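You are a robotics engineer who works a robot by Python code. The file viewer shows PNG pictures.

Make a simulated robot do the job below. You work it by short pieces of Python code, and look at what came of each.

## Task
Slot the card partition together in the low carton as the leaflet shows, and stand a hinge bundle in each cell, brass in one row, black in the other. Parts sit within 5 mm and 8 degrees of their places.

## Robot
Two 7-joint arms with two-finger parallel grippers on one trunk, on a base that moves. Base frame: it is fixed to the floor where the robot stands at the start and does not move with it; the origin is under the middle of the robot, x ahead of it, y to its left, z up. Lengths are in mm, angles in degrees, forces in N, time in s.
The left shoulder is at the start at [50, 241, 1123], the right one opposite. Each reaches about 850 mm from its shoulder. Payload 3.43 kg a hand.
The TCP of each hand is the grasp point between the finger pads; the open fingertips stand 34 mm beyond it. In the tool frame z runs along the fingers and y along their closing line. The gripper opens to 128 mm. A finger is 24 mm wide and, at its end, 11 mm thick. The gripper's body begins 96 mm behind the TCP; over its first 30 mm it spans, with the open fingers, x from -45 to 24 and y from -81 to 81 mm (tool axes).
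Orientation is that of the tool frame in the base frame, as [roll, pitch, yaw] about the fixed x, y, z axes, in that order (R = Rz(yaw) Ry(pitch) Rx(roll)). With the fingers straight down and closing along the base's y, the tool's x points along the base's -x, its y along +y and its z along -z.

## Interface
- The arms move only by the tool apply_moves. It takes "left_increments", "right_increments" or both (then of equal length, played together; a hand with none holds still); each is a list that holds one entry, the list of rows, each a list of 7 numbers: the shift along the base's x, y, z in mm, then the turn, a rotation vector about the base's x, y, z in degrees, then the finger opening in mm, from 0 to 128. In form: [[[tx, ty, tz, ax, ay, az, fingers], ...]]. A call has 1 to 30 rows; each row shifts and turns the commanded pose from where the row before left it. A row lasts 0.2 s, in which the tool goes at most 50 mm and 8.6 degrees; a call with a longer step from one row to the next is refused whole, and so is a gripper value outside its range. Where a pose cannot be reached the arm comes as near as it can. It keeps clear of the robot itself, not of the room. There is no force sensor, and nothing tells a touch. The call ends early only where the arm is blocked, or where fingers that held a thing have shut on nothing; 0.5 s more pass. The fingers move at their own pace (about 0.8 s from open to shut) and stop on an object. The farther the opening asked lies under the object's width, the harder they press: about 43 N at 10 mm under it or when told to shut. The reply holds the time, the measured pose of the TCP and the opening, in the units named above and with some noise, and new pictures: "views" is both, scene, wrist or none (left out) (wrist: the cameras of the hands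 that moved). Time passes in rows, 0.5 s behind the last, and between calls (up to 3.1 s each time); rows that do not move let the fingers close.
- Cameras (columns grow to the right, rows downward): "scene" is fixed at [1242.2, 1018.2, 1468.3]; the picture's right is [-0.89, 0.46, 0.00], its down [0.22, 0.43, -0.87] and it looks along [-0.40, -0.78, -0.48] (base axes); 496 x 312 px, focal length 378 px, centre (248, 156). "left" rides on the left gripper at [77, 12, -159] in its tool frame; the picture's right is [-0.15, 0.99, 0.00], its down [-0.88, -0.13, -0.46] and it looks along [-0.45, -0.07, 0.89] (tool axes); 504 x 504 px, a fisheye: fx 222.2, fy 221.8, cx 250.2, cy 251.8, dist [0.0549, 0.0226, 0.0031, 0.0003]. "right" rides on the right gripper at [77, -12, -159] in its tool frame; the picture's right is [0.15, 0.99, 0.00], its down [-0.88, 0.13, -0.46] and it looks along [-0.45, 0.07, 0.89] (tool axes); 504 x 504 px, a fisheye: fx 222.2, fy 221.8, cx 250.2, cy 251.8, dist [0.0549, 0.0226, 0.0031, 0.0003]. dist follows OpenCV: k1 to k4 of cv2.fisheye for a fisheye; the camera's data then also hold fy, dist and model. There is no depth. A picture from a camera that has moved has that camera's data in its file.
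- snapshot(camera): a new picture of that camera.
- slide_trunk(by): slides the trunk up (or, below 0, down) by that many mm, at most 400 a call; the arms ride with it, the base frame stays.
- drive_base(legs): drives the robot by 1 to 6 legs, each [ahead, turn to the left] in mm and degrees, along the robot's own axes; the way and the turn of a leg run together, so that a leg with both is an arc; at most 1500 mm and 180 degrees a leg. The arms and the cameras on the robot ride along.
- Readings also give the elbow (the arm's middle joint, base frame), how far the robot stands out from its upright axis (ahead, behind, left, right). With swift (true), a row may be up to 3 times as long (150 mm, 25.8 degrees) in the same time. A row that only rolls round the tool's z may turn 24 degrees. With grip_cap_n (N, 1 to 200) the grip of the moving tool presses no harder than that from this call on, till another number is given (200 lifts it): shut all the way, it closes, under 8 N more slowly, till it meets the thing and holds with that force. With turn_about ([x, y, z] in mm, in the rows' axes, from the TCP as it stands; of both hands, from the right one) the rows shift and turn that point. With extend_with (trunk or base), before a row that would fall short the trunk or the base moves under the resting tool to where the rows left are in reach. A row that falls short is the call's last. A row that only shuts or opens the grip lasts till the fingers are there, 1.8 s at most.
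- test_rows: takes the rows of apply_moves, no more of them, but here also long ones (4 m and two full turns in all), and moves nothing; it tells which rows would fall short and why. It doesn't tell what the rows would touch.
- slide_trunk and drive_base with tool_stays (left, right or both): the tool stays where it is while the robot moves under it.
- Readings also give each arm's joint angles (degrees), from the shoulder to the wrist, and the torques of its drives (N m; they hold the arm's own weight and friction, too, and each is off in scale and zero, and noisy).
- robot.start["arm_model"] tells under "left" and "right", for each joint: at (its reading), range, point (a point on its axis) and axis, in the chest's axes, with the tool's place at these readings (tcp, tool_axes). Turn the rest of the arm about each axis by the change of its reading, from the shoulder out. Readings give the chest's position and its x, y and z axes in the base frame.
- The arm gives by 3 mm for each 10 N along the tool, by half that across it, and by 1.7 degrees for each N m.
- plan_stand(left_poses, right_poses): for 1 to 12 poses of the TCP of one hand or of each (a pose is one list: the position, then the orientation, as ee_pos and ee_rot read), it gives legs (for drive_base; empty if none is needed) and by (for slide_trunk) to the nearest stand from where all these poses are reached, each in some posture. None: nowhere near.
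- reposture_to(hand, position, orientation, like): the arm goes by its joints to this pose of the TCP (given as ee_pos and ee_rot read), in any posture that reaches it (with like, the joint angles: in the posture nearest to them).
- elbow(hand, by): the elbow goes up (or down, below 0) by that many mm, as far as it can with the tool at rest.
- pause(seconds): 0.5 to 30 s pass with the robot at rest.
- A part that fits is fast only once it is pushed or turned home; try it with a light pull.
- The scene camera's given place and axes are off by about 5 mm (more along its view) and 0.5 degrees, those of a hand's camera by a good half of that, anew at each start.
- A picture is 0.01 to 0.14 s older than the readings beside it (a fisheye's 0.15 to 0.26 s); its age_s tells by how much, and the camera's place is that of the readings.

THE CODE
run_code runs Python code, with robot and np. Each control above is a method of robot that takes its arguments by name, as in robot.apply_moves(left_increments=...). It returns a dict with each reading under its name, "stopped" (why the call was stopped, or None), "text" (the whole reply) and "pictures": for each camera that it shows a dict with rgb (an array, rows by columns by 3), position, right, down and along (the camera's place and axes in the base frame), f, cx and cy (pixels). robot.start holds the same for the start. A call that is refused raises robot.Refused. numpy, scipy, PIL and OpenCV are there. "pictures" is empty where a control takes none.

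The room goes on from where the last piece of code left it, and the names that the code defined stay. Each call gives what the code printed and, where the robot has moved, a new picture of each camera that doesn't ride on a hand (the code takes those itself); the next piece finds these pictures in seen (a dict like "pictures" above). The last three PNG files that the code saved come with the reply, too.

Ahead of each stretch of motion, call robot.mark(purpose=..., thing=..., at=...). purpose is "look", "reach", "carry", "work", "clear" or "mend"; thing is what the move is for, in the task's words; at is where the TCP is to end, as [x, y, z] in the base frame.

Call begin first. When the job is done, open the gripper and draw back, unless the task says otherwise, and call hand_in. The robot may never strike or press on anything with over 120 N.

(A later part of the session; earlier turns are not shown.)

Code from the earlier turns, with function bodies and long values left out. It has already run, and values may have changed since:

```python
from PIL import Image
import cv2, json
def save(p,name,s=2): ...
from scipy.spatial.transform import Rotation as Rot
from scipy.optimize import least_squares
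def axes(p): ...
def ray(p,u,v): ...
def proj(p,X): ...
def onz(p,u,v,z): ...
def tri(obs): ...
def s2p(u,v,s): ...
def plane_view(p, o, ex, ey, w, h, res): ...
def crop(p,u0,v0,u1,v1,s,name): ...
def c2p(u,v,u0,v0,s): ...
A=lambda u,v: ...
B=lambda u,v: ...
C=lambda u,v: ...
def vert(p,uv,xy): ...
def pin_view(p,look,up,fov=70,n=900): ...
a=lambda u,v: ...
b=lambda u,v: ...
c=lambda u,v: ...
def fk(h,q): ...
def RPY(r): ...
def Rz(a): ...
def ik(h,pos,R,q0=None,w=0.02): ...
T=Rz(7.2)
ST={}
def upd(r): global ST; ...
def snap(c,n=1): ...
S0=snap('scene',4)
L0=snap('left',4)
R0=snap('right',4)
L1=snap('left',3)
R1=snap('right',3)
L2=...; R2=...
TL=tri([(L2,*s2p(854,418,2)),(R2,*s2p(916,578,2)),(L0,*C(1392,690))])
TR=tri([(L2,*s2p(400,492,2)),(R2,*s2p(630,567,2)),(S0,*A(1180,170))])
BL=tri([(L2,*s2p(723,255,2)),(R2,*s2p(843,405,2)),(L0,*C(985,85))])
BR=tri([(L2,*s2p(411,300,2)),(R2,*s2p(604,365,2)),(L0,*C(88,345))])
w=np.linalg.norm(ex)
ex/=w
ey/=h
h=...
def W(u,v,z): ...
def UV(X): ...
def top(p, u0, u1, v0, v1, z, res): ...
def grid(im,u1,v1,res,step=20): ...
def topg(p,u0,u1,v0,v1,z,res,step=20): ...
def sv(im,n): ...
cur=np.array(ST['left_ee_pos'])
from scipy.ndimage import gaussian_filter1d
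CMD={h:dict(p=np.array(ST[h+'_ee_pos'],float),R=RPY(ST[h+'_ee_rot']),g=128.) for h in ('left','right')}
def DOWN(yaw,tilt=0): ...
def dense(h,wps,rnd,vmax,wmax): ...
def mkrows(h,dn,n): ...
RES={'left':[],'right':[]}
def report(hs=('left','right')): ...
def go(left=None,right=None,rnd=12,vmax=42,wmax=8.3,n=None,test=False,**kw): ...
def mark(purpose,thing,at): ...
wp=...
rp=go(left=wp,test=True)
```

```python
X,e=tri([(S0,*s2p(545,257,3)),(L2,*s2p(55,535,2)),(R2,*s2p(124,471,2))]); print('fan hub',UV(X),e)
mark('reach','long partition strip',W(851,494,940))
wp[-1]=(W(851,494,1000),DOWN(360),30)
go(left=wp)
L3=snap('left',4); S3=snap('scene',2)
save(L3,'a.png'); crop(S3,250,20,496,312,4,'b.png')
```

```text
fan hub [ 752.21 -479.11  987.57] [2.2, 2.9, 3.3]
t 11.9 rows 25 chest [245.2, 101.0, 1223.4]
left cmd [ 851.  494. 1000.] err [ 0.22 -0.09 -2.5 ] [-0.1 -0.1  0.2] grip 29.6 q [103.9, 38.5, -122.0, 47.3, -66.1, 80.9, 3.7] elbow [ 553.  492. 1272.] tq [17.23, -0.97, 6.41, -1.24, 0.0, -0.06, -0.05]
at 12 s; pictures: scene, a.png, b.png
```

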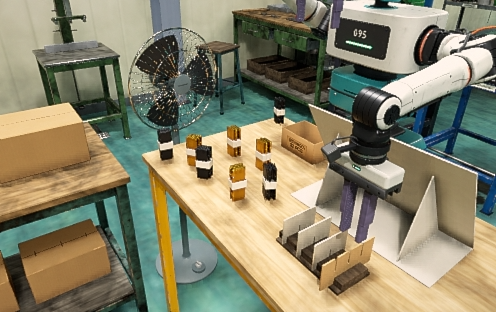

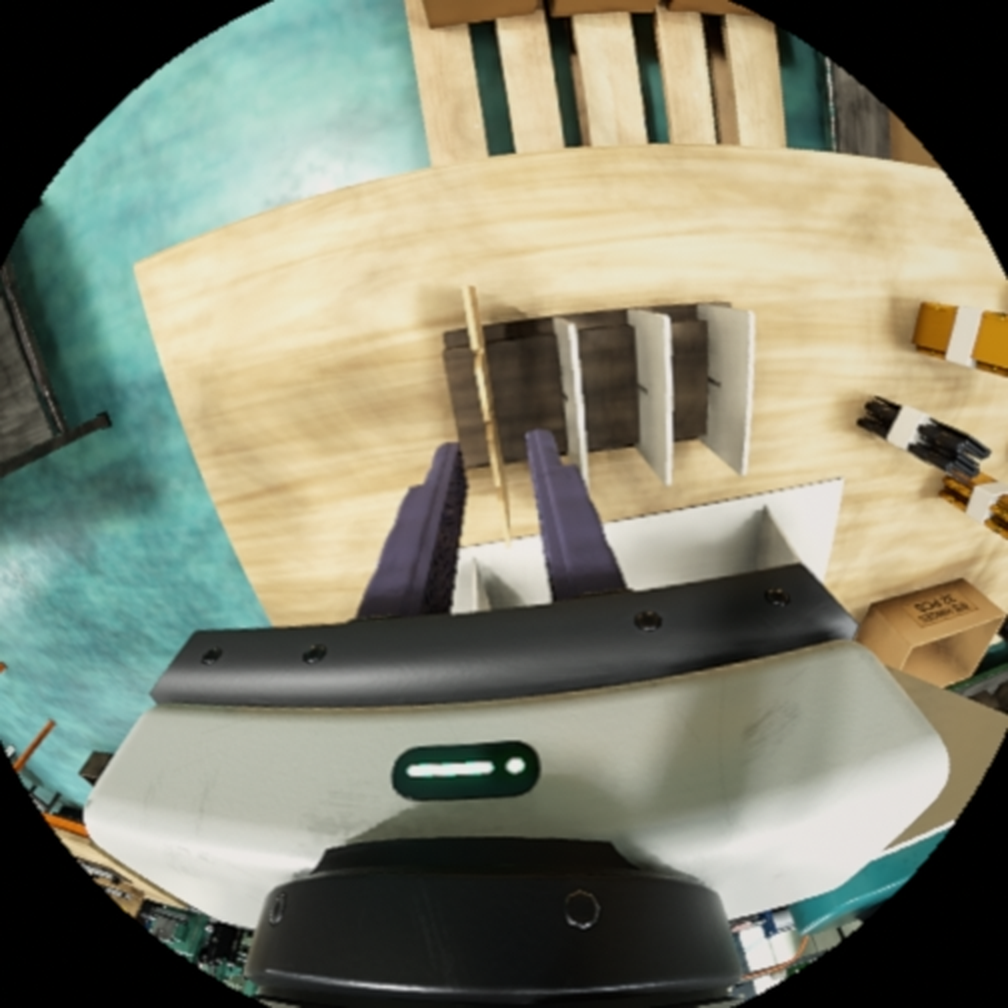

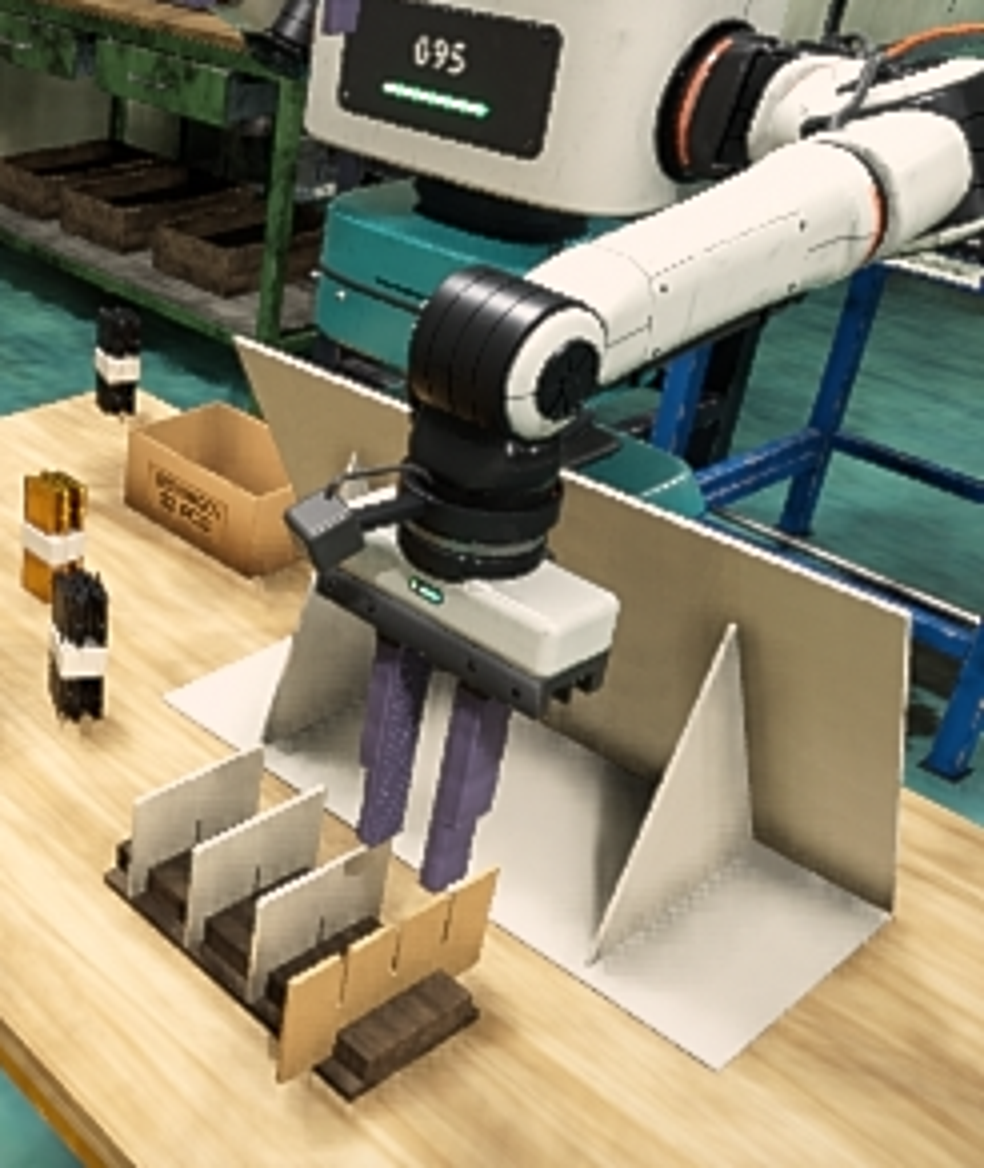

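```python
MNT={'left':dict(position=np.array([77,11.6,-159.]),right=np.array([-0.1465,0.9892,0]),down=np.array([-0.8805,-0.1304,-0.4557]),along=np.array([-0.4508,-0.0668,0.8901])),
     'right':dict(position=np.array([77,-11.6,-159.]),right=np.array([0.1465,0.9892,0]),down=np.array([-0.8805,0.1304,-0.4557]),along=np.array([-0.4508,0.0668,0.8901]))}
def intool(p,M=None):
    q=dict(p); q.update((M or MNT)[p['cam']]); return q
def overlay(p,segs,box,s,pts=(),gamma=1.0,col=(255,0,0)):
    u0,v0,u1,v1=box
    im=(255*(p['rgb'][v0:v1,u0:u1]/255.)**gamma).astype(np.uint8)
    im=cv2.resize(im,None,fx=s,fy=s,interpolation=cv2.INTER_CUBIC)
    f=lambda X:((proj(p,X)-[u0,v0]+.5)*s-.5)
    for a_,b_ in segs:
        uv=f(np.linspace(a_,b_,12)); cv2.polylines(im,[(uv*16).round().astype(np.int32)],False,col,1,cv2.LINE_AA,4)
    for X in pts:
        uv=f(X); cv2.drawMarker(im,(int(round(uv[0])),int(round(uv[1]))),(0,255,0),cv2.MARKER_CROSS,10,1)
    return im
def boxsegs(c,R,sz):
    h=np.array(sz)/2; out=[]
    for k in range(3):
        i,j=[a_ for a_ in range(3) if a_!=k]
        for si in (-1,1):
            for sj in (-1,1):
                a_=np.zeros(3); a_[i]=si*h[i]; a_[j]=sj*h[j]; b_=a_.copy(); a_[k]=-h[k]; b_[k]=h[k]
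                out.append((np.array(c)+R@a_,np.array(c)+R@b_))
    return out
def fing(g): return boxsegs([0,g/2+5.5,14],np.eye(3),[24,11,40])+boxsegs([0,-g/2-5.5,14],np.eye(3),[24,11,40])
sv(overlay(intool(L3),fing(29.6),(170,190,330,320),9,gamma=0.6),'a.png')
sv(np.vstack([overlay(intool(p),fing(128)+[([24,-81,-96],[24,81,-96])],(50,195,450,355),4,gamma=0.6) for p in (L1,R1)]),'b.png')
sv(topg(L3,760,950,300,540,925,0.18,10),'c.png')
R=RPY(ST['left_ee_rot']); print(R.T@(L3['position']-ST['left_ee_pos'])); print(np.round(axes(L3)@R,4).tolist())
```

```text
[  77.06   12.37 -159.24]
[[-0.1453, 0.9894, 0.0016], [-0.8808, -0.1287, -0.4556], [-0.4506, -0.0676, 0.8902]]
at 12 s; pictures: a.png, b.png, c.png
```

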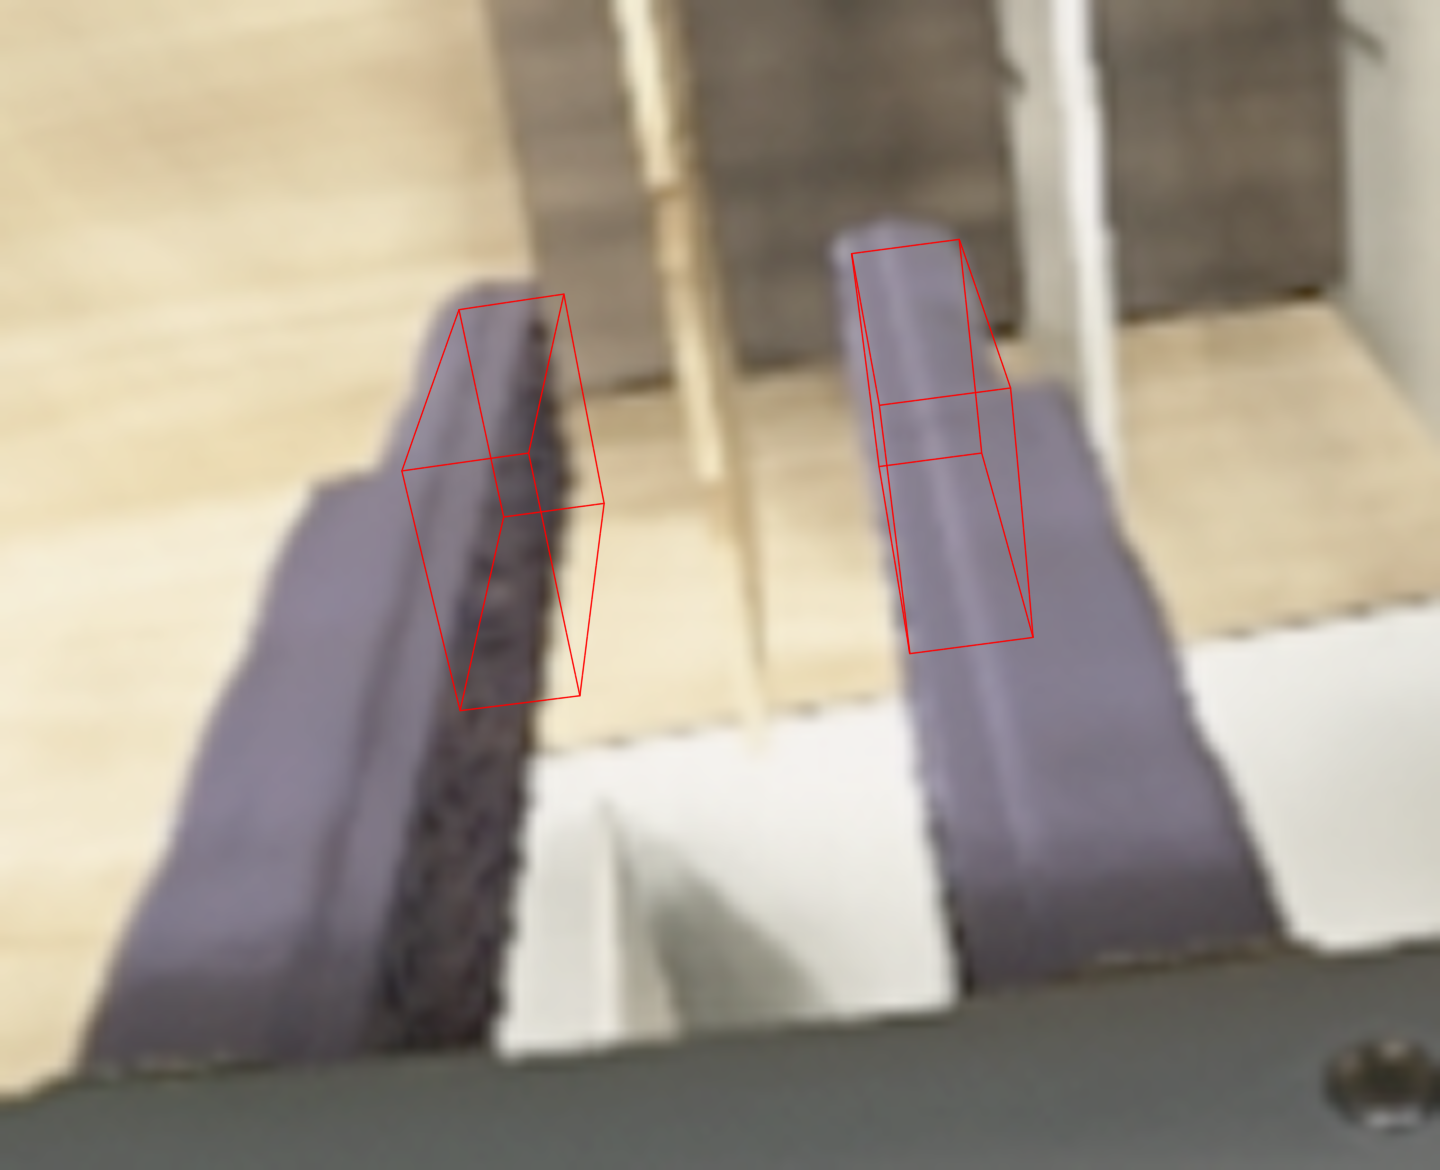

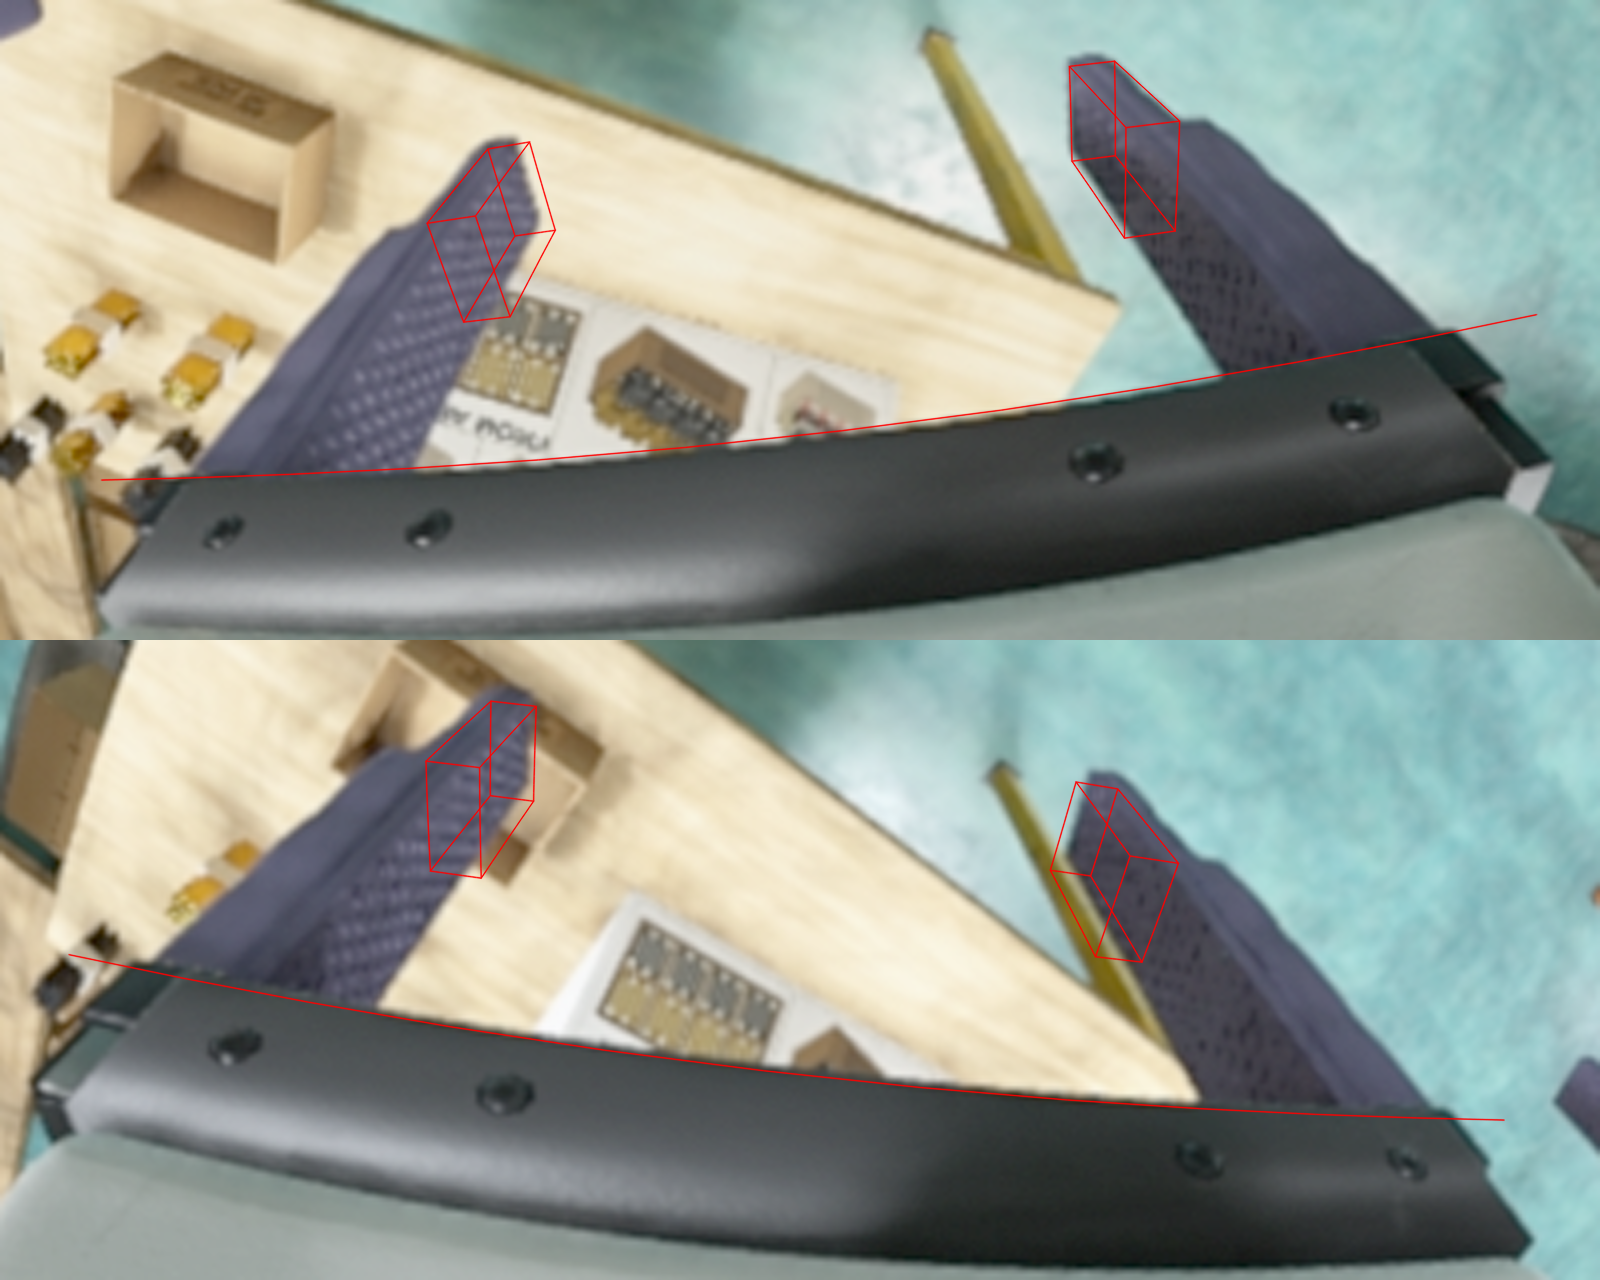

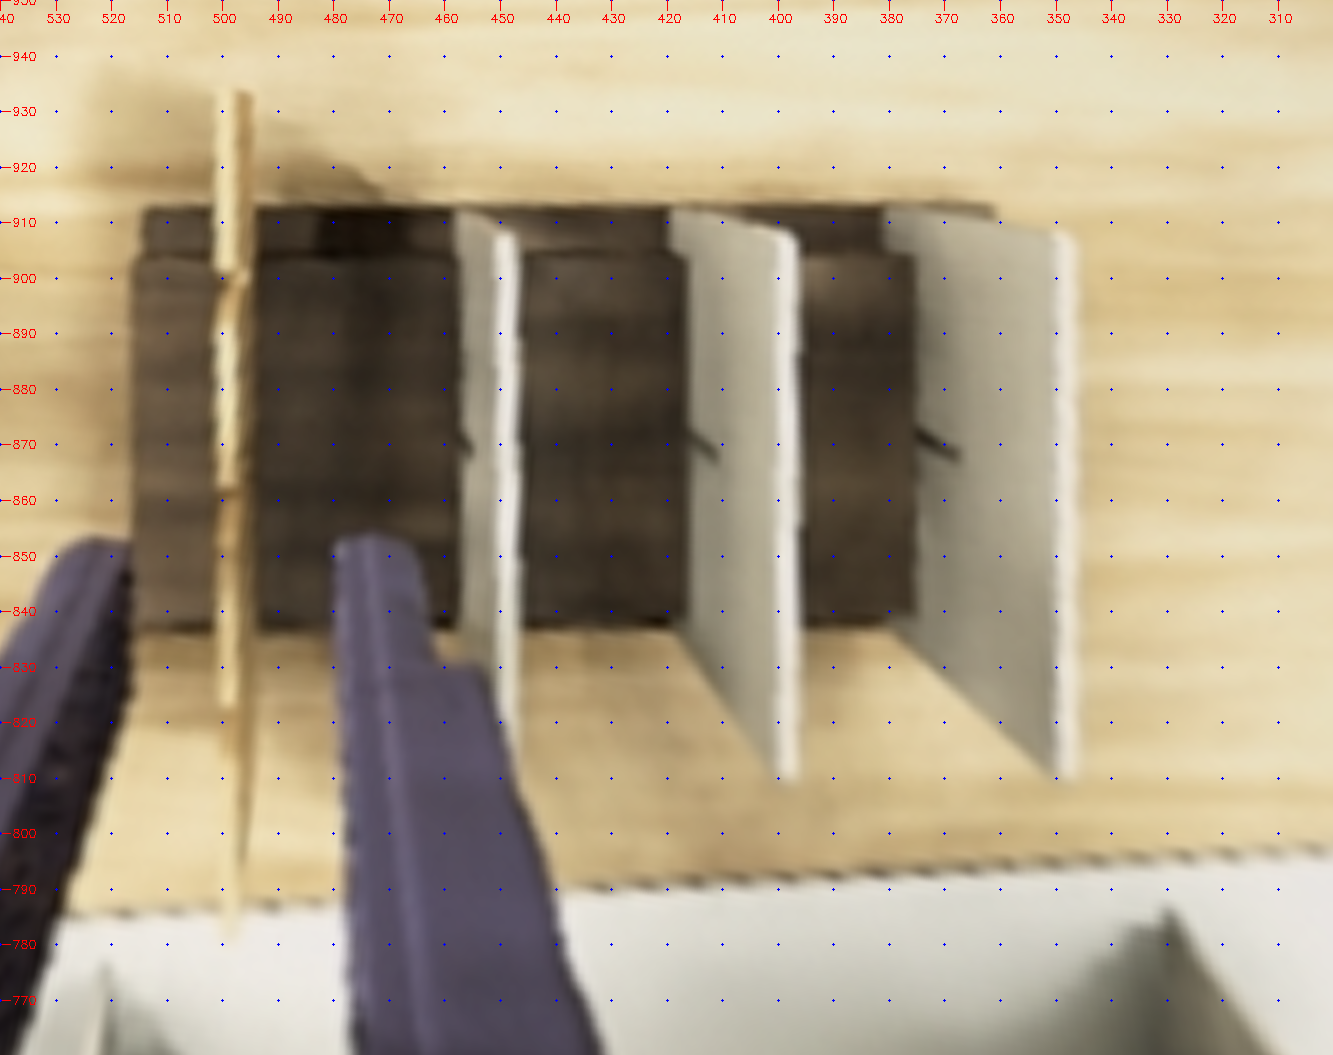

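```python
from scipy.ndimage import map_coordinates, gaussian_filter
def settool(p,pos=None,rot=None):
    M=MNT[p['cam']]; Rc=axes(p).T@axes(M); pc=p['position']-Rc@M['position']
    if pos is None: pos,rot=ST[p['cam']+'_ee_pos'],ST[p['cam']+'_ee_rot']; p['g']=ST[p['cam']+'_gripper_width']; p['cmd']=dict(CMD[p['cam']])
    else: p['g']=128.
    p['tc']=(pc,Rc); p['te']=(np.array(pos,float),RPY(rot))
    p['tp']=(pc+np.array(pos))/2; p['tR']=Rot.from_matrix([Rc,RPY(rot)]).mean().as_matrix(); return p
settool(L0,[384.0,215.6,1193.8],[180,0,180]); settool(R0,[302.3,-33.1,1208.0],[179.8,-0.1,180])
settool(L1,[172.2,405.6,1293.0],[179.9,0,-142.4]); settool(R1,[260.7,159.5,1307.6],[180,0,-142.3])
settool(L2,[598.6,365.8,1293.7],[179.9,0,-172.4]); settool(R2,[549.9,110.2,1307.9],[179.9,0,-172.3]); settool(L3)
IM=dict(L0=L0,L1=L1,L2=L2,L3=L3,R0=R0,R1=R1,R2=R2,S0=S0)
for k,p in IM.items():
    if k[0]!='S': print(k,p['tc'][0]-p['te'][0],np.degrees(Rot.from_matrix(p['tc'][1]@p['te'][1].T).as_rotvec()))
PAR={}
def addp(n,v,s): PAR[n]=[np.array(v,float),np.array(v,float),np.array(s,float)*np.ones(len(v))]
def pv(): return {k:v[0] for k,v in PAR.items()}
addp('left',[0]*6,[3,3,4,.5,.5,.5]); addp('right',[0]*6,[3,3,4,.5,.5,.5]); addp('scene',[0]*6,[8,8,8,.6,.6,.6])
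for k in IM:
    if k[0]!='S': addp(k,[0]*6,[.6,.6,.6,.06,.06,.06])
def RV(v): return cv2.Rodrigues(np.radians(np.array(v,float)))[0]
for h in MNT: MNT[h]['A']=axes(MNT[h])
_axes=axes
def axes(p): return p['A'] if 'A' in p else _axes(p)
def mount(h,V): return MNT[h]['position']+V[h][:3], MNT[h]['A']@RV(V[h][3:]).T
def cam(p,V=None,key=None,frame='w'):
    # calibrated camera, in base frame ('w') or tool frame ('t')
    V=V or pv()
    if isinstance(p,str): key=p; p=IM[p]
    q=dict(p)
    if p['cam']=='scene':
        q['position']=p['position']+V['scene'][:3]; q['A']=_axes(p)@RV(V['scene'][3:]).T; return q
    c,Am=mount(p['cam'],V)
    if frame=='t': q['position']=c; q['A']=Am; return q
    d=V.get(key,np.zeros(6)); R=RV(d[3:])@p['tR']; q['position']=p['tp']+d[:3]+R@c; q['A']=Am@R.T; return q
def hitbox(o,X,c,R,sz,eps=3):
    o2=(o-c)@R; d=(X-c)@R-o2; h=np.array(sz)/2
    d=np.where(np.abs(d)<1e-9,1e-9,d); t1=(-h-o2)/d; t2=(h-o2)/d
    tn=np.minimum(t1,t2).max(-1); tf=np.maximum(t1,t2).min(-1)
    return (tn<tf)&(tf>0)&(tn<1-eps/np.linalg.norm(d,axis=-1))
def gripocc(p,X):
    if p['cam']=='scene': return np.zeros(len(X),bool)
    o=mount(p['cam'],pv())[0]; Xt=(X-p['tp'])@p['tR']; g=p['g']; I=np.eye(3)
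    m=hitbox(o,Xt,np.array([-8,0,-150]),I,[70,176,112])
    for s in (-1,1):
        m|=hitbox(o,Xt,np.array([0,s*(g/2+5.5),-30]),I,[32,19,136])|hitbox(o,Xt,np.array([0,s*(g/2+13),-50]),I,[34,34,100])
    return m
BUN=dict(k1=(948,-208),b1=(893,-115),k2=(900,-30),b2=(750,-96),b3=(724,29),b4=(883,120),k3=(805,165),k4=(455,-218))
lR=np.array([ex,ey,np.cross(ex,ey)]).T; lR=np.linalg.svd(lR); lR=lR[0]@lR[2]
OCC={k:(W(*v,903),T,[62,62,116]) for k,v in BUN.items()}
OCC['carton']=(W(526,22,885),T,[116,170,76]); OCC['leaf']=((TL[0]+BR[0])/2,lR,[434,312,14]); OCC['rack']=(W(855,420,888),T,[165,215,80])
OCC['leafbase']=(W(646,410,850),Rz(10),[210,434,6])
def detect(q,A_,B_,ts,pol=0,rng=3.,kind='edge',ch=None,thr=6):
    X=A_+(B_-A_)*ts[:,None]; uv=proj(q,X); tn=proj(q,X+(B_-A_)*1e-3)-uv; tn/=np.linalg.norm(tn,axis=1)[:,None]; nr=np.c_[-tn[:,1],tn[:,0]]
    s=np.arange(-rng-1.5,rng+1.501,0.1); out=np.full((len(ts),2),np.nan)
    im=q['rgb'].astype(float)@(np.array([.35,.45,.2]) if ch is None else np.array(ch))
    if 'sp' not in IMC.setdefault(id(q['rgb']),{}) or IMC[id(q['rgb'])].get('ch')!=ch:
        from scipy.ndimage import spline_filter
        IMC[id(q['rgb'])]=dict(sp=spline_filter(im),ch=ch,keep=q['rgb'])
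    sp=IMC[id(q['rgb'])]['sp']
    G=uv[:,None,None,:]+s[None,:,None,None]*nr[:,None,None,:]+np.arange(-1.5,1.6,1)[None,None,:,None]*tn[:,None,None,:]
    pr=map_coordinates(sp,[G[...,1],G[...,0]],order=3,prefilter=False,mode='nearest').mean(2)
    if np.ndim(pol)==1: sg=np.sign(((proj(q,X+np.array(pol)*.1)-uv)*nr).sum(1))[:,None]
    else: sg=pol
    if kind=='edge':
        g=gaussian_filter1d(pr,5,axis=1,order=1)*10; g=np.abs(g) if np.isscalar(sg) and sg==0 else g*sg
    else: g=-gaussian_filter1d(pr-pr.mean(1,keepdims=True),8,axis=1,order=2,mode='nearest')*100*sg
    for i in range(len(ts)):
        j=15+np.argmax(g[i,15:-15])
        if 15<j<len(s)-16 and g[i,j]>thr: out[i]=uv[i]+s[j]*nr[i]
    H,Wd=im.shape; bad=(uv[:,0]<4)|(uv[:,1]<4)|(uv[:,0]>Wd-5)|(uv[:,1]>H-5)
    if q.get('model')=='fisheye': bad|=np.hypot(uv[:,0]-250,uv[:,1]-252)>265
    out[bad]=np.nan
    return out,nr
IMC={}
EDG=[]
def edge(name,fn,ims,pol=0,t=(.05,.95),n=20,kind='edge',frame='w',occ=(),sig=.35,ch=None,thr=6,rng=None,gocc=True):
    global EDG
    EDG=[e for e in EDG if e['name']!=name]+[dict(name=name,fn=fn,ims=ims.split(),pol=pol,t=t,n=n,kind=kind,frame=frame,occ=occ,sig=sig,ch=ch,thr=thr,rng=rng,gocc=gocc)]
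PTS=[]  # (image, frame, fn, uv, sig)
def gather(rng,edges):
    V=pv(); obs=[]
    for e in edges:
        for k in e['ims']:
            q=cam(k,V,frame=e['frame']); A_,B_=[np.array(x,float) for x in e['fn'](V,IM[k])]; ts=np.linspace(*e['t'],e['n']); X=A_+(B_-A_)*ts[:,None]
            ok=((X-q['position'])@q['A'][2])>0
            if e['frame']=='w':
                if e['gocc']: ok&=~gripocc(IM[k],X)
                for o in e['occ']: ok&=~hitbox(q['position'],X,*OCC[o])
                for o in IM[k].get('occ',[]): ok&=~hitbox(q['position'],X,*o)
            uv,nr=detect(q,A_,B_,ts,e['pol'],e['rng'] or rng,e['kind'],e['ch'],e['thr']); ok&=~np.isnan(uv[:,0])
            if ok.sum()>1: obs.append((e,k,ts[ok],uv[ok],nr[ok]))
    return obs
def solve(free,rngs=(4,2,1.5),edges=None,pts=None,verbose=True):
    edges=EDG if edges is None else [e for e in EDG if any(e['name'].startswith(x) for x in edges)]
    pts=PTS if pts is None else pts
    for rng in rngs:
        obs=gather(rng,edges); idx=np.cumsum([0]+[len(PAR[k][0]) for k in free])
        def res(x,split=False):
            V=pv(); V.update({k:x[idx[i]:idx[i+1]] for i,k in enumerate(free)}); cs={}; r=[]
            def gc(k,f):
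                if (k,f) not in cs: cs[k,f]=cam(k,V,frame=f)
                return cs[k,f]
            for e,k,ts,uv,nr in obs:
                A_,B_=[np.asarray(x_,float) for x_ in e['fn'](V,IM[k])]
                r.append(((proj(gc(k,e['frame']),A_+(B_-A_)*ts[:,None])-uv)*nr).sum(1))
            rp=[(proj(gc(k,f),fn(V))-uv) for k,f,fn,uv,sg in pts]
            if split: return r,rp
            rob=lambda z:np.sign(z)*np.sqrt(2*np.log1p(z*z/2))
            return np.concatenate([rob(x_/o[0]['sig'])*min(1,np.sqrt(5/len(x_))) for x_,o in zip(r,obs)]+[rob(x_/o[4]) for x_,o in zip(rp,pts)]+[(V[k]-PAR[k][1])/PAR[k][2] for k in free])
        x0=np.concatenate([PAR[k][0] for k in free]); s=least_squares(res,x0,x_scale='jac',max_nfev=15,ftol=1e-4)
        for i,k in enumerate(free): PAR[k][0]=s.x[idx[i]:idx[i+1]].copy()
    sd=np.sqrt(np.diag(np.linalg.inv(s.jac.T@s.jac))); r,rp=res(s.x,True)
    if verbose:
        d={}
        for x_,o in zip(r,obs): d.setdefault(o[0]['name'],[]).append('%s:%d %.2f/%.2f'%(o[1],len(x_),np.median(x_),np.median(np.abs(x_-np.median(x_)))))
        for k,v in d.items(): print(k,' | '.join(v))
        if rp: print('pts',np.round(rp,1).tolist())
    for i,k in enumerate(free): print(k,PAR[k][0],'+-',sd[idx[i]:idx[i+1]])
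    return obs
def F(par,x,y,z): # frame with origin (u,v,z) and yaw
    a_=np.radians(par[3]); c_,s_=np.cos(a_),np.sin(a_)
    return T@np.array([par[0]+c_*x-s_*y,par[1]+s_*x+c_*y,par[2]+z])
U_,V_,Z_=W(1,0,0),W(0,1,0),np.array([0,0,1.])
addp('table',[708,236,850,0,305,505],[20,20,10,2,20,20])
allocc=list(OCC)
def tb(a_,b_,c_,d_): return lambda V,p:(F(V['table'],a_*V['table'][4],b_*V['table'][5],0),F(V['table'],c_*V['table'][4],d_*V['table'][5],0))
edge('t_near',tb(-1,-1,-1,1),'L0 L1 L2 R0 R1 R2 S0',U_,(.02,.98),60,occ=allocc)
edge('t_far',tb(1,-1,1,1),'L2 L3 S0',-U_,(.02,.98),60,occ=allocc)
edge('t_right',tb(-1,-1,1,-1),'L0 L1 L2 R0 R1 R2 S0',V_,(.02,.98),40,occ=allocc)
edge('t_left',tb(-1,1,1,1),'L0 L1 L2 L3 R0 R2',-V_,(.02,.98),40,occ=allocc)
V=pv(); ims=[]
for k in ('L2','L3','R2','S0'):
    q=cam(k); im=overlay(q,[e['fn'](V,IM[k]) for e in EDG],(0,0,q['rgb'].shape[1],q['rgb'].shape[0]),1.5); o=np.zeros((756,756,3),np.uint8); o[:im.shape[0],:im.shape[1]]=im; ims.append(o)
sv(np.vstack([np.hstack(ims[:2]),np.hstack(ims[2:])]),'a.png')
scr={'left':[(105.5,327.3),(157,326.6),(323.7,310.2),(388,298)],'right':[(108.5,296),(175.7,308.2),(349.3,324),(401.3,325.2)]}
rows=[]
for h,ks in (('left',(L0,L1,L2,L3)),('right',(R0,R1,R2))):
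    m=np.mean([p['rgb'].astype(float) for p in ks],0); row=[]
    for u,v in scr[h]:
        gx,gy=np.meshgrid(u+(np.arange(300)-150)/12,v+(np.arange(300)-150)/12); im=cv2.remap(m.astype(np.float32),gx.astype(np.float32),gy.astype(np.float32),cv2.INTER_CUBIC)
        im=np.clip(im*3,0,255).astype(np.uint8); cv2.drawMarker(im,(150,150),(255,0,0),0,10); row.append(im)
    rows.append(np.hstack(row))
sv(np.vstack(rows),'b.png')
```

```text
L0 [ 1.29 -0.97 -1.14] [-0.07 -0.03 -0.05]
L1 [ 0.59 -0.94 -0.25] [-0.04 -0.17  0.13]
L2 [-0.91 -0.07 -1.69] [-0.04 -0.02  0.06]
L3 [ 0.18 -0.6   0.24] [ 0.09 -0.01  0.07]
R0 [-1.82 -0.64 -0.87] [-0.02 -0.02 -0.02]
R1 [-1.4  -0.66  0.39] [0.13 0.04 0.03]
R2 [-1.79  0.71  0.05] [ 0.03  0.07 -0.19]
at 12 s; pictures: a.png, b.png
```

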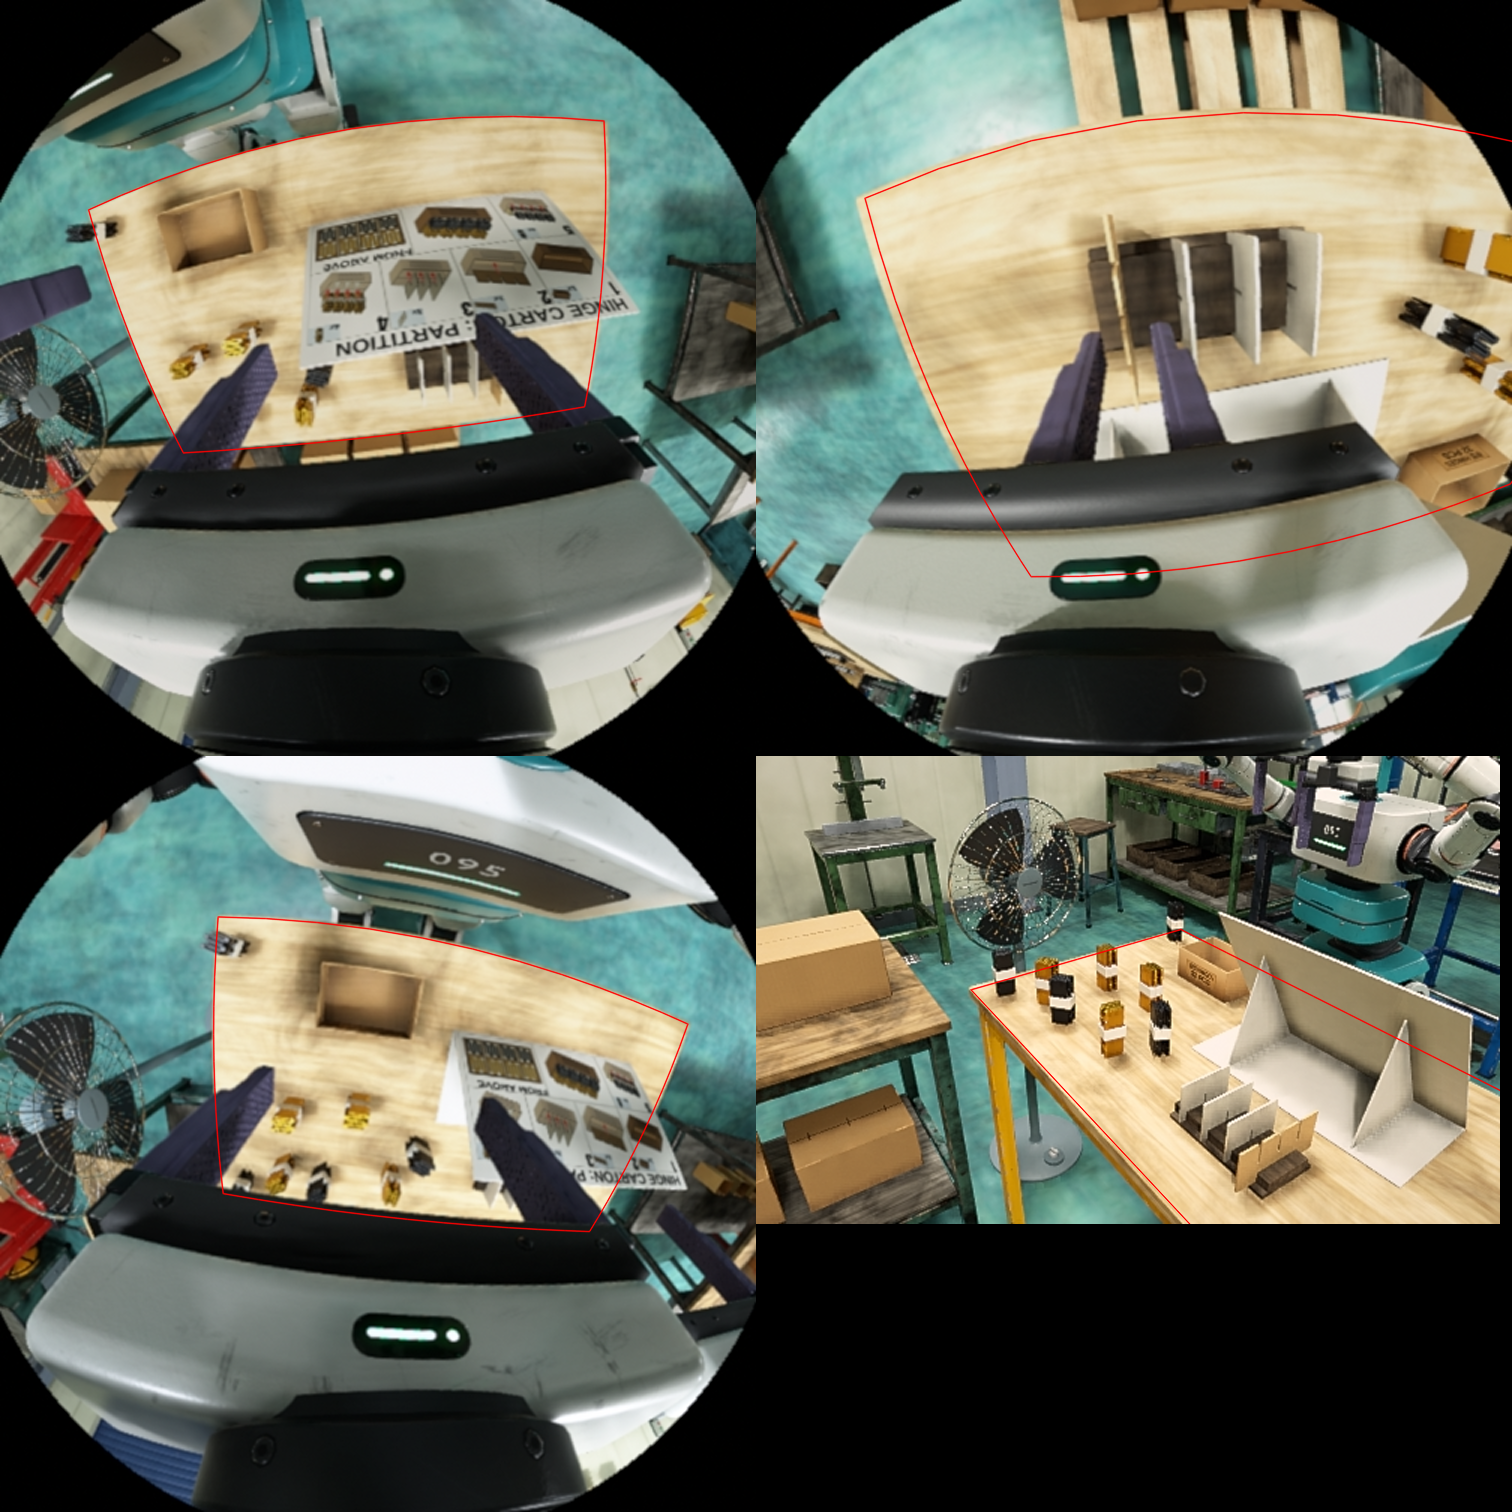

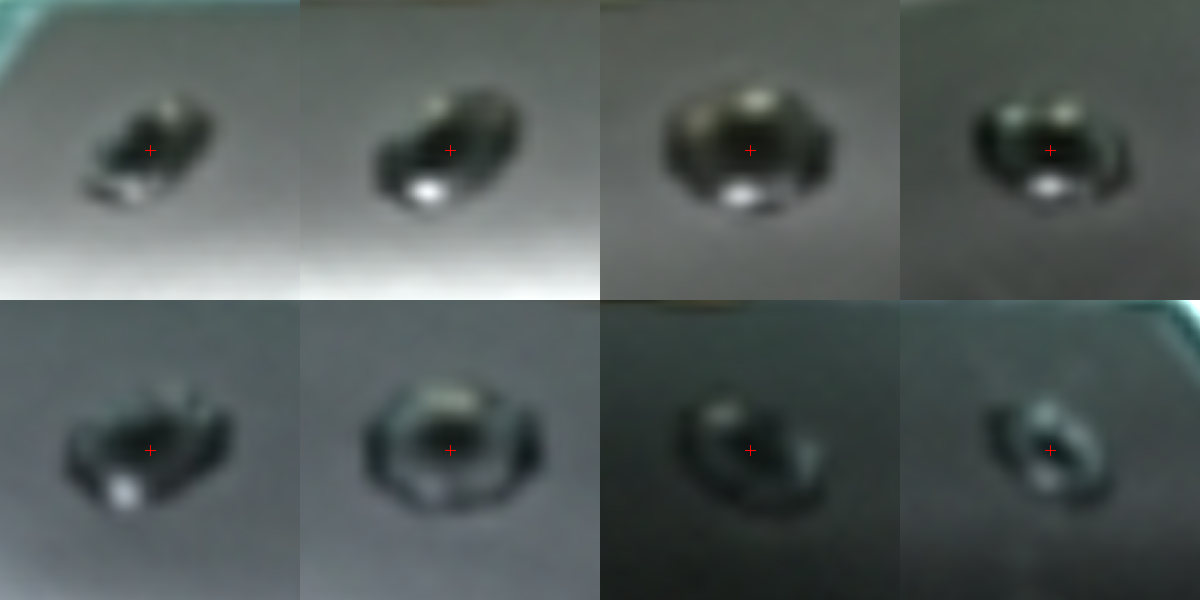

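```python
addp('scr',[24,-108,28,56],[2,5,5,5]); PTS=[]
for h,k in (('left','L1'),('right','R1')):
    for (u,v),(i,s_) in zip(scr[h],((3,-1),(2,-1),(2,1),(3,1))):
        PTS.append((k,'t',(lambda V,i=i,s_=s_:np.array([V['scr'][0],s_*V['scr'][i],V['scr'][1]])),np.array([u,v]),.35))
addp('fin',[12,12,34,0,11,24,-96],[.7,1.5,.7,.4,1,1,2])
for s_ in (-1,1):
    edge('f_far%d'%s_,lambda V,p,s_=s_:([-V['fin'][0],s_*(p['g']/2+V['fin'][3]),25],[-V['fin'][1],s_*(p['g']/2+V['fin'][3]),-40]),'L0 L1 L2 R0 R1 R2 L3',np.array([0,-s_,0.]),(0,1),12,frame='t')
    edge('f_tip%d'%s_,lambda V,p,s_=s_:([-8,s_*(p['g']/2+V['fin'][3]),V['fin'][2]],[8,s_*(p['g']/2+V['fin'][3]),V['fin'][2]]),'L0 L1 L2 R0 R1 R2',np.array([0,-s_,0.]),(0,1),5,frame='t',sig=.5)
    edge('f_end%d'%s_,lambda V,p,s_=s_:([V['fin'][0],s_*(p['g']/2+3),V['fin'][2]],[V['fin'][0],s_*(p['g']/2+8),V['fin'][2]]),'L0 L1 L2 R0 R1 R2 L3',np.array([1.,0,0]),(0,1),3,frame='t',sig=.8)
edge('f_body',lambda V,p:([V['fin'][5],-14,V['fin'][6]],[V['fin'][5],14,V['fin'][6]]),'L0 L1 L2 R0 R1 R2',np.array([0,0,1.]),(0,1),10,frame='t',sig=.6)
addp('leaf',[*UV((TL[0]+TR[0])/2),3,210,30],[10,10,10,2,5,3])
def LF(V,s_,d): a_=np.radians(V['leaf'][5]); return F(V['leaf'],-d*np.sin(a_),s_*V['leaf'][4],-d*np.cos(a_))
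edge('l_top',lambda V,p:(LF(V,-1,0),LF(V,1,0)),'L0 L2 R0 R2',-Z_,n=40,ch=[0,0,1],thr=4,sig=.6)
edge('l_left',lambda V,p:(LF(V,1,0),LF(V,1,290)),'L0 L2 R0 R2',-V_,n=30,ch=[0,0,1],thr=4,sig=.6)
edge('l_right',lambda V,p:(LF(V,-1,0),LF(V,-1,290)),'L0 L2 R1 R2',V_,n=30,ch=[-1,0,1],thr=4,sig=.6)
addp('rack',[855,419,855,0,50,100,925,50,49,75.5],[10,10,5,2,5,5,5,1,3,3])
edge('r_far',lambda V,p:(F(V['rack'],V['rack'][4],-95,0),F(V['rack'],V['rack'][4],95,0)),'L2 L3',U_,n=30,thr=15)
edge('r_farb',lambda V,p:(F(V['rack'],V['rack'][4],-95,V['table'][2]-V['rack'][2]),F(V['rack'],V['rack'][4],45,V['table'][2]-V['rack'][2])),'S0',U_,n=20,thr=15)
edge('r_near',lambda V,p:(F(V['rack'],-V['rack'][4],-75,0),F(V['rack'],-V['rack'][4],95,0)),'L2',-U_,n=30,thr=15,occ=['leaf'])
edge('r_right',lambda V,p:(F(V['rack'],38,-V['rack'][5],0),F(V['rack'],47,-V['rack'][5],0)),'L2',-V_,n=3,thr=15)
edge('r_left',lambda V,p:(F(V['rack'],42,V['rack'][5],0),F(V['rack'],47,V['rack'][5],0)),'L3',V_,n=3,thr=15)
edge('r_leftb',lambda V,p:(F(V['rack'],-45,V['rack'][5],V['table'][2]-V['rack'][2]),F(V['rack'],45,V['rack'][5],V['table'][2]-V['rack'][2])),'S0',V_,n=12,thr=15)
for i in range(3):
    addp('s%d'%i,[855,344+50*i,925,0],[5,5,5,1])
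    edge('s%d_top'%i,lambda V,p,i=i:(F([*V['s%d'%i][:2],V['rack'][6],V['s%d'%i][3]],-30,0,0),F([*V['s%d'%i][:2],V['rack'][6],V['s%d'%i][3]],40,0,0)),'L2 L3 S0',1,kind='ridge',n=12,ch=[0,0,1],thr=4,sig=.5)
    for s_ in (-1,1):
        edge('s%d_end%d'%(i,s_),lambda V,p,i=i,s_=s_:(F([*V['s%d'%i][:2],V['rack'][6],V['s%d'%i][3]],s_*V['rack'][8],1.5,-4),F([*V['s%d'%i][:2],V['rack'][6],V['s%d'%i][3]],s_*V['rack'][8],1.5,-45)),('L3 S0' if i<2 else 'S0') if s_<0 else ('L3' if i<2 else ''),0,n=8,ch=[1,0,0],thr=5)
addp('cart',[526,22,920,0,51.5,78.5],[5,5,5,2,3,3])
def cr(a_,b_,c_,d_,key='cart'): return lambda V,p:(F(V[key],a_*V['cart'][4],b_*V['cart'][5],0),F(V[key],c_*V['cart'][4],d_*V['cart'][5],0))
edge('c_near',cr(-1,-1,-1,1),'L0 L1 L2 R0 R2',1,kind='ridge',n=14,thr=3,sig=.5)
edge('c_left',cr(-1,1,1,1),'L0 L1 L2 R2',1,kind='ridge',n=10,thr=3,sig=.5)
edge('c_right',cr(-1,-1,1,-1),'R0 R2',1,kind='ridge',n=10,thr=3,sig=.5)
edge('c_far',cr(1,-1,1,1),'L3 S0',1,kind='ridge',n=14,thr=3,sig=.5)
import time; t0=time.time()
obs=solve(list(PAR),(5,3,2,1.5)); print(time.time()-t0)
```

```text
t_near L0:60 -0.01/0.20 | L1:60 0.09/0.10 | L2:59 -0.09/0.20 | R0:55 0.40/0.11 | R1:50 -0.11/0.10 | R2:56 -0.20/0.20 | S0:3 -0.01/0.10
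t_far L2:35 0.02/0.10 | L3:15 0.03/0.10 | S0:42 -0.44/0.40
t_right L1:28 0.10/0.10 | L2:26 0.00/0.01 | R1:29 -0.03/0.09 | R2:15 0.01/0.09 | S0:14 0.05/0.11
t_left L0:18 0.06/0.05 | L1:2 -0.38/0.05 | L2:20 -0.01/0.10 | L3:21 -0.08/0.07 | R0:15 0.55/0.00 | R2:13 0.02/0.00
f_far-1 L0:9 0.01/0.10 | L1:11 -0.09/0.20 | L2:12 0.01/0.10 | R0:10 0.04/0.05 | R1:12 -0.06/0.05 | R2:12 -0.11/0.05 | L3:12 -0.43/0.05
f_tip-1 L0:3 -0.20/0.00 | L1:5 0.10/0.10 | L2:5 -0.00/0.00 | R0:5 0.11/0.00 | R1:3 0.11/0.20 | R2:5 0.01/0.00
f_end-1 L0:3 -0.20/0.00 | L1:3 0.20/0.00 | L2:3 -0.10/0.00 | R0:3 -0.01/0.10 | R1:2 -0.81/0.50 | R2:3 0.09/0.10 | L3:3 -0.10/0.00
f_far1 L0:12 0.00/0.20 | L1:12 0.00/0.00 | L2:10 0.10/0.10 | R0:12 -0.09/0.10 | R1:11 -0.09/0.10 | R2:10 -0.09/0.10 | L3:12 -0.25/0.15
f_tip1 L0:5 -0.11/0.10 | L1:5 -0.01/0.00 | L2:4 0.14/0.25 | R0:5 -0.12/0.00 | R1:5 0.08/0.00 | R2:5 -0.02/0.10
f_end1 L0:3 -0.01/0.10 | L1:3 -0.01/0.00 | L2:3 -0.01/0.00 | R0:3 -0.50/0.00 | R1:3 -0.30/0.00 | R2:3 -0.20/0.10
f_body L0:10 -0.04/0.15 | L1:9 0.11/0.10 | L2:10 -0.04/0.10 | R0:10 -0.00/0.05 | R1:10 0.10/0.10 | R2:10 -0.10/0.00
l_top L2:29 -0.23/0.20 | R2:16 0.20/0.02
l_left L0:28 0.30/0.38 | L2:16 -0.15/0.37 | R0:14 0.12/0.22 | R2:26 -0.20/0.31
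l_right L0:12 0.05/0.05 | L2:30 -0.07/0.21 | R2:6 0.03/0.02
r_far L2:22 -0.01/0.10 | L3:29 -0.10/0.10
r_farb S0:20 0.19/0.00
r_right L2:3 0.00/0.10
r_left L3:3 0.09/0.00
r_leftb S0:12 0.00/0.00
s0_top L2:12 0.05/0.27 | L3:12 -0.02/0.05 | S0:12 0.01/0.02
s0_end-1 L3:8 -0.01/0.00 | S0:8 0.00/0.10
s0_end1 L3:4 -0.07/0.29
s1_top L2:12 -0.01/0.09 | L3:12 -0.10/0.08 | S0:12 0.09/0.03
s1_end-1 L3:7 0.08/0.10 | S0:8 -0.15/0.15
s1_end1 L3:7 -0.05/0.00
s2_top L2:10 -0.14/0.05 | L3:9 0.10/0.10 | S0:12 0.01/0.10
s2_end-1 S0:8 -0.01/0.10
c_near L0:9 0.00/0.08 | L1:14 -0.41/0.20 | L2:14 -0.09/0.01 | R0:13 -0.01/0.09 | R2:14 0.15/0.06
c_left L0:10 0.02/0.01 | L1:8 0.04/0.10 | L2:10 -0.01/0.09 | R2:10 0.06/0.05
c_right R0:7 -0.32/0.01 | R2:9 0.22/0.29
c_far S0:14 -0.09/0.01
pts [[-0.7, 0.2], [-0.9, -0.1], [-0.5, -0.3], [-0.3, 0.0], [-0.2, -0.1], [-0.1, -0.1], [-0.1, 0.6], [-0.4, 0.2]]
left [-2.56  0.55  2.12 -0.23 -0.22 -0.09] +- [0.33 0.16 0.73 0.04 0.07 0.05]
right [-5.38 -1.22  3.99 -0.22 -0.11 -0.02] +- [0.34 0.17 0.73 0.04 0.09 0.05]
scene [ 4.57  0.74 -3.57  0.35  0.53 -0.15] +- [2.34 1.56 3.45 0.1  0.14 0.13]
L0 [-0.21  0.04 -0.07 -0.01  0.01  0.01] +- [0.45 0.46 0.52 0.05 0.06 0.05]
L1 [-0.17  0.2   0.25  0.01 -0.01  0.01] +- [0.51 0.54 0.53 0.05 0.05 0.05]
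L2 [-0.62 -0.41  0.11 -0.05  0.03 -0.02] +- [0.48 0.47 0.43 0.05 0.05 0.05]
L3 [-0.16  0.27  0.2   0.03  0.   -0.03] +- [0.56 0.52 0.5  0.06 0.06 0.05]
R0 [ 1.1   0.23 -0.38 -0.09 -0.06 -0.05] +- [0.5  0.53 0.55 0.05 0.06 0.05]
R1 [-0.38  0.06 -0.17  0.    0.04  0.02] +- [0.52 0.55 0.58 0.05 0.05 0.05]
R2 [ 0.32 -0.58  0.14 -0.03  0.   -0.01] +- [0.48 0.47 0.5  0.05 0.05 0.05]
table [710.63 241.87 845.04   0.04 304.05 512.11] +- [0.49 0.54 1.12 0.06 0.43 0.76]
scr [  22.97 -104.45   28.93   52.6 ] +- [0.47 0.8  0.25 0.44]
fin [ 11.53  11.72  33.8    0.43  11.    23.62 -97.31] +- [0.1  0.19 0.63 0.14 1.   0.87 1.14]
leaf [ 702.59  403.76 1114.17    3.07  210.76   31.13] +- [0.84 0.91 1.64 0.2  0.95 0.39]
rack [854.92 422.54 853.69   0.21  49.98 100.36 922.46  50.    50.51  75.5 ] +- [4.5  0.58 1.49 0.24 4.47 0.43 1.26 1.   0.35 3.  ]
s0 [854.93 346.32 925.     0.29] +- [0.69 0.6  5.   0.51]
s1 [854.39 396.59 925.     0.01] +- [0.68 0.52 5.   0.4 ]
s2 [854.88 447.11 925.     0.16] +- [1.34 0.52 5.   0.61]
cart [532.49  25.06 920.83   0.35  51.77  78.54] +- [1.06 0.44 1.17 0.29 1.06 0.31]
14.672818899154663
at 12 s; pictures: none, as the robot has not moved
```

```python
sv(topg(cam('L3'),765,945,320,530,922.5,0.16,10),'a.png')
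def side(p,u0,u1,z0,z1,v,res,step=10):
    return grid(plane_view(p,W(u1,v,z1),-U_,-Z_,u1-u0,z1-z0,res),z1,u1,res,step)
def front(p,v0,v1,z0,z1,u,res,step=10):
    return grid(plane_view(p,W(u,v1,z1),-V_,-Z_,v1-v0,z1-z0,res),z1,v1,res,step)
sv(np.vstack([side(cam('S0'),765,945,835,935,498.5,0.16),side(cam('L3'),765,945,835,935,347.8,0.16)]),'b.png')
```

```text
at 12 s; pictures: a.png, b.png
```

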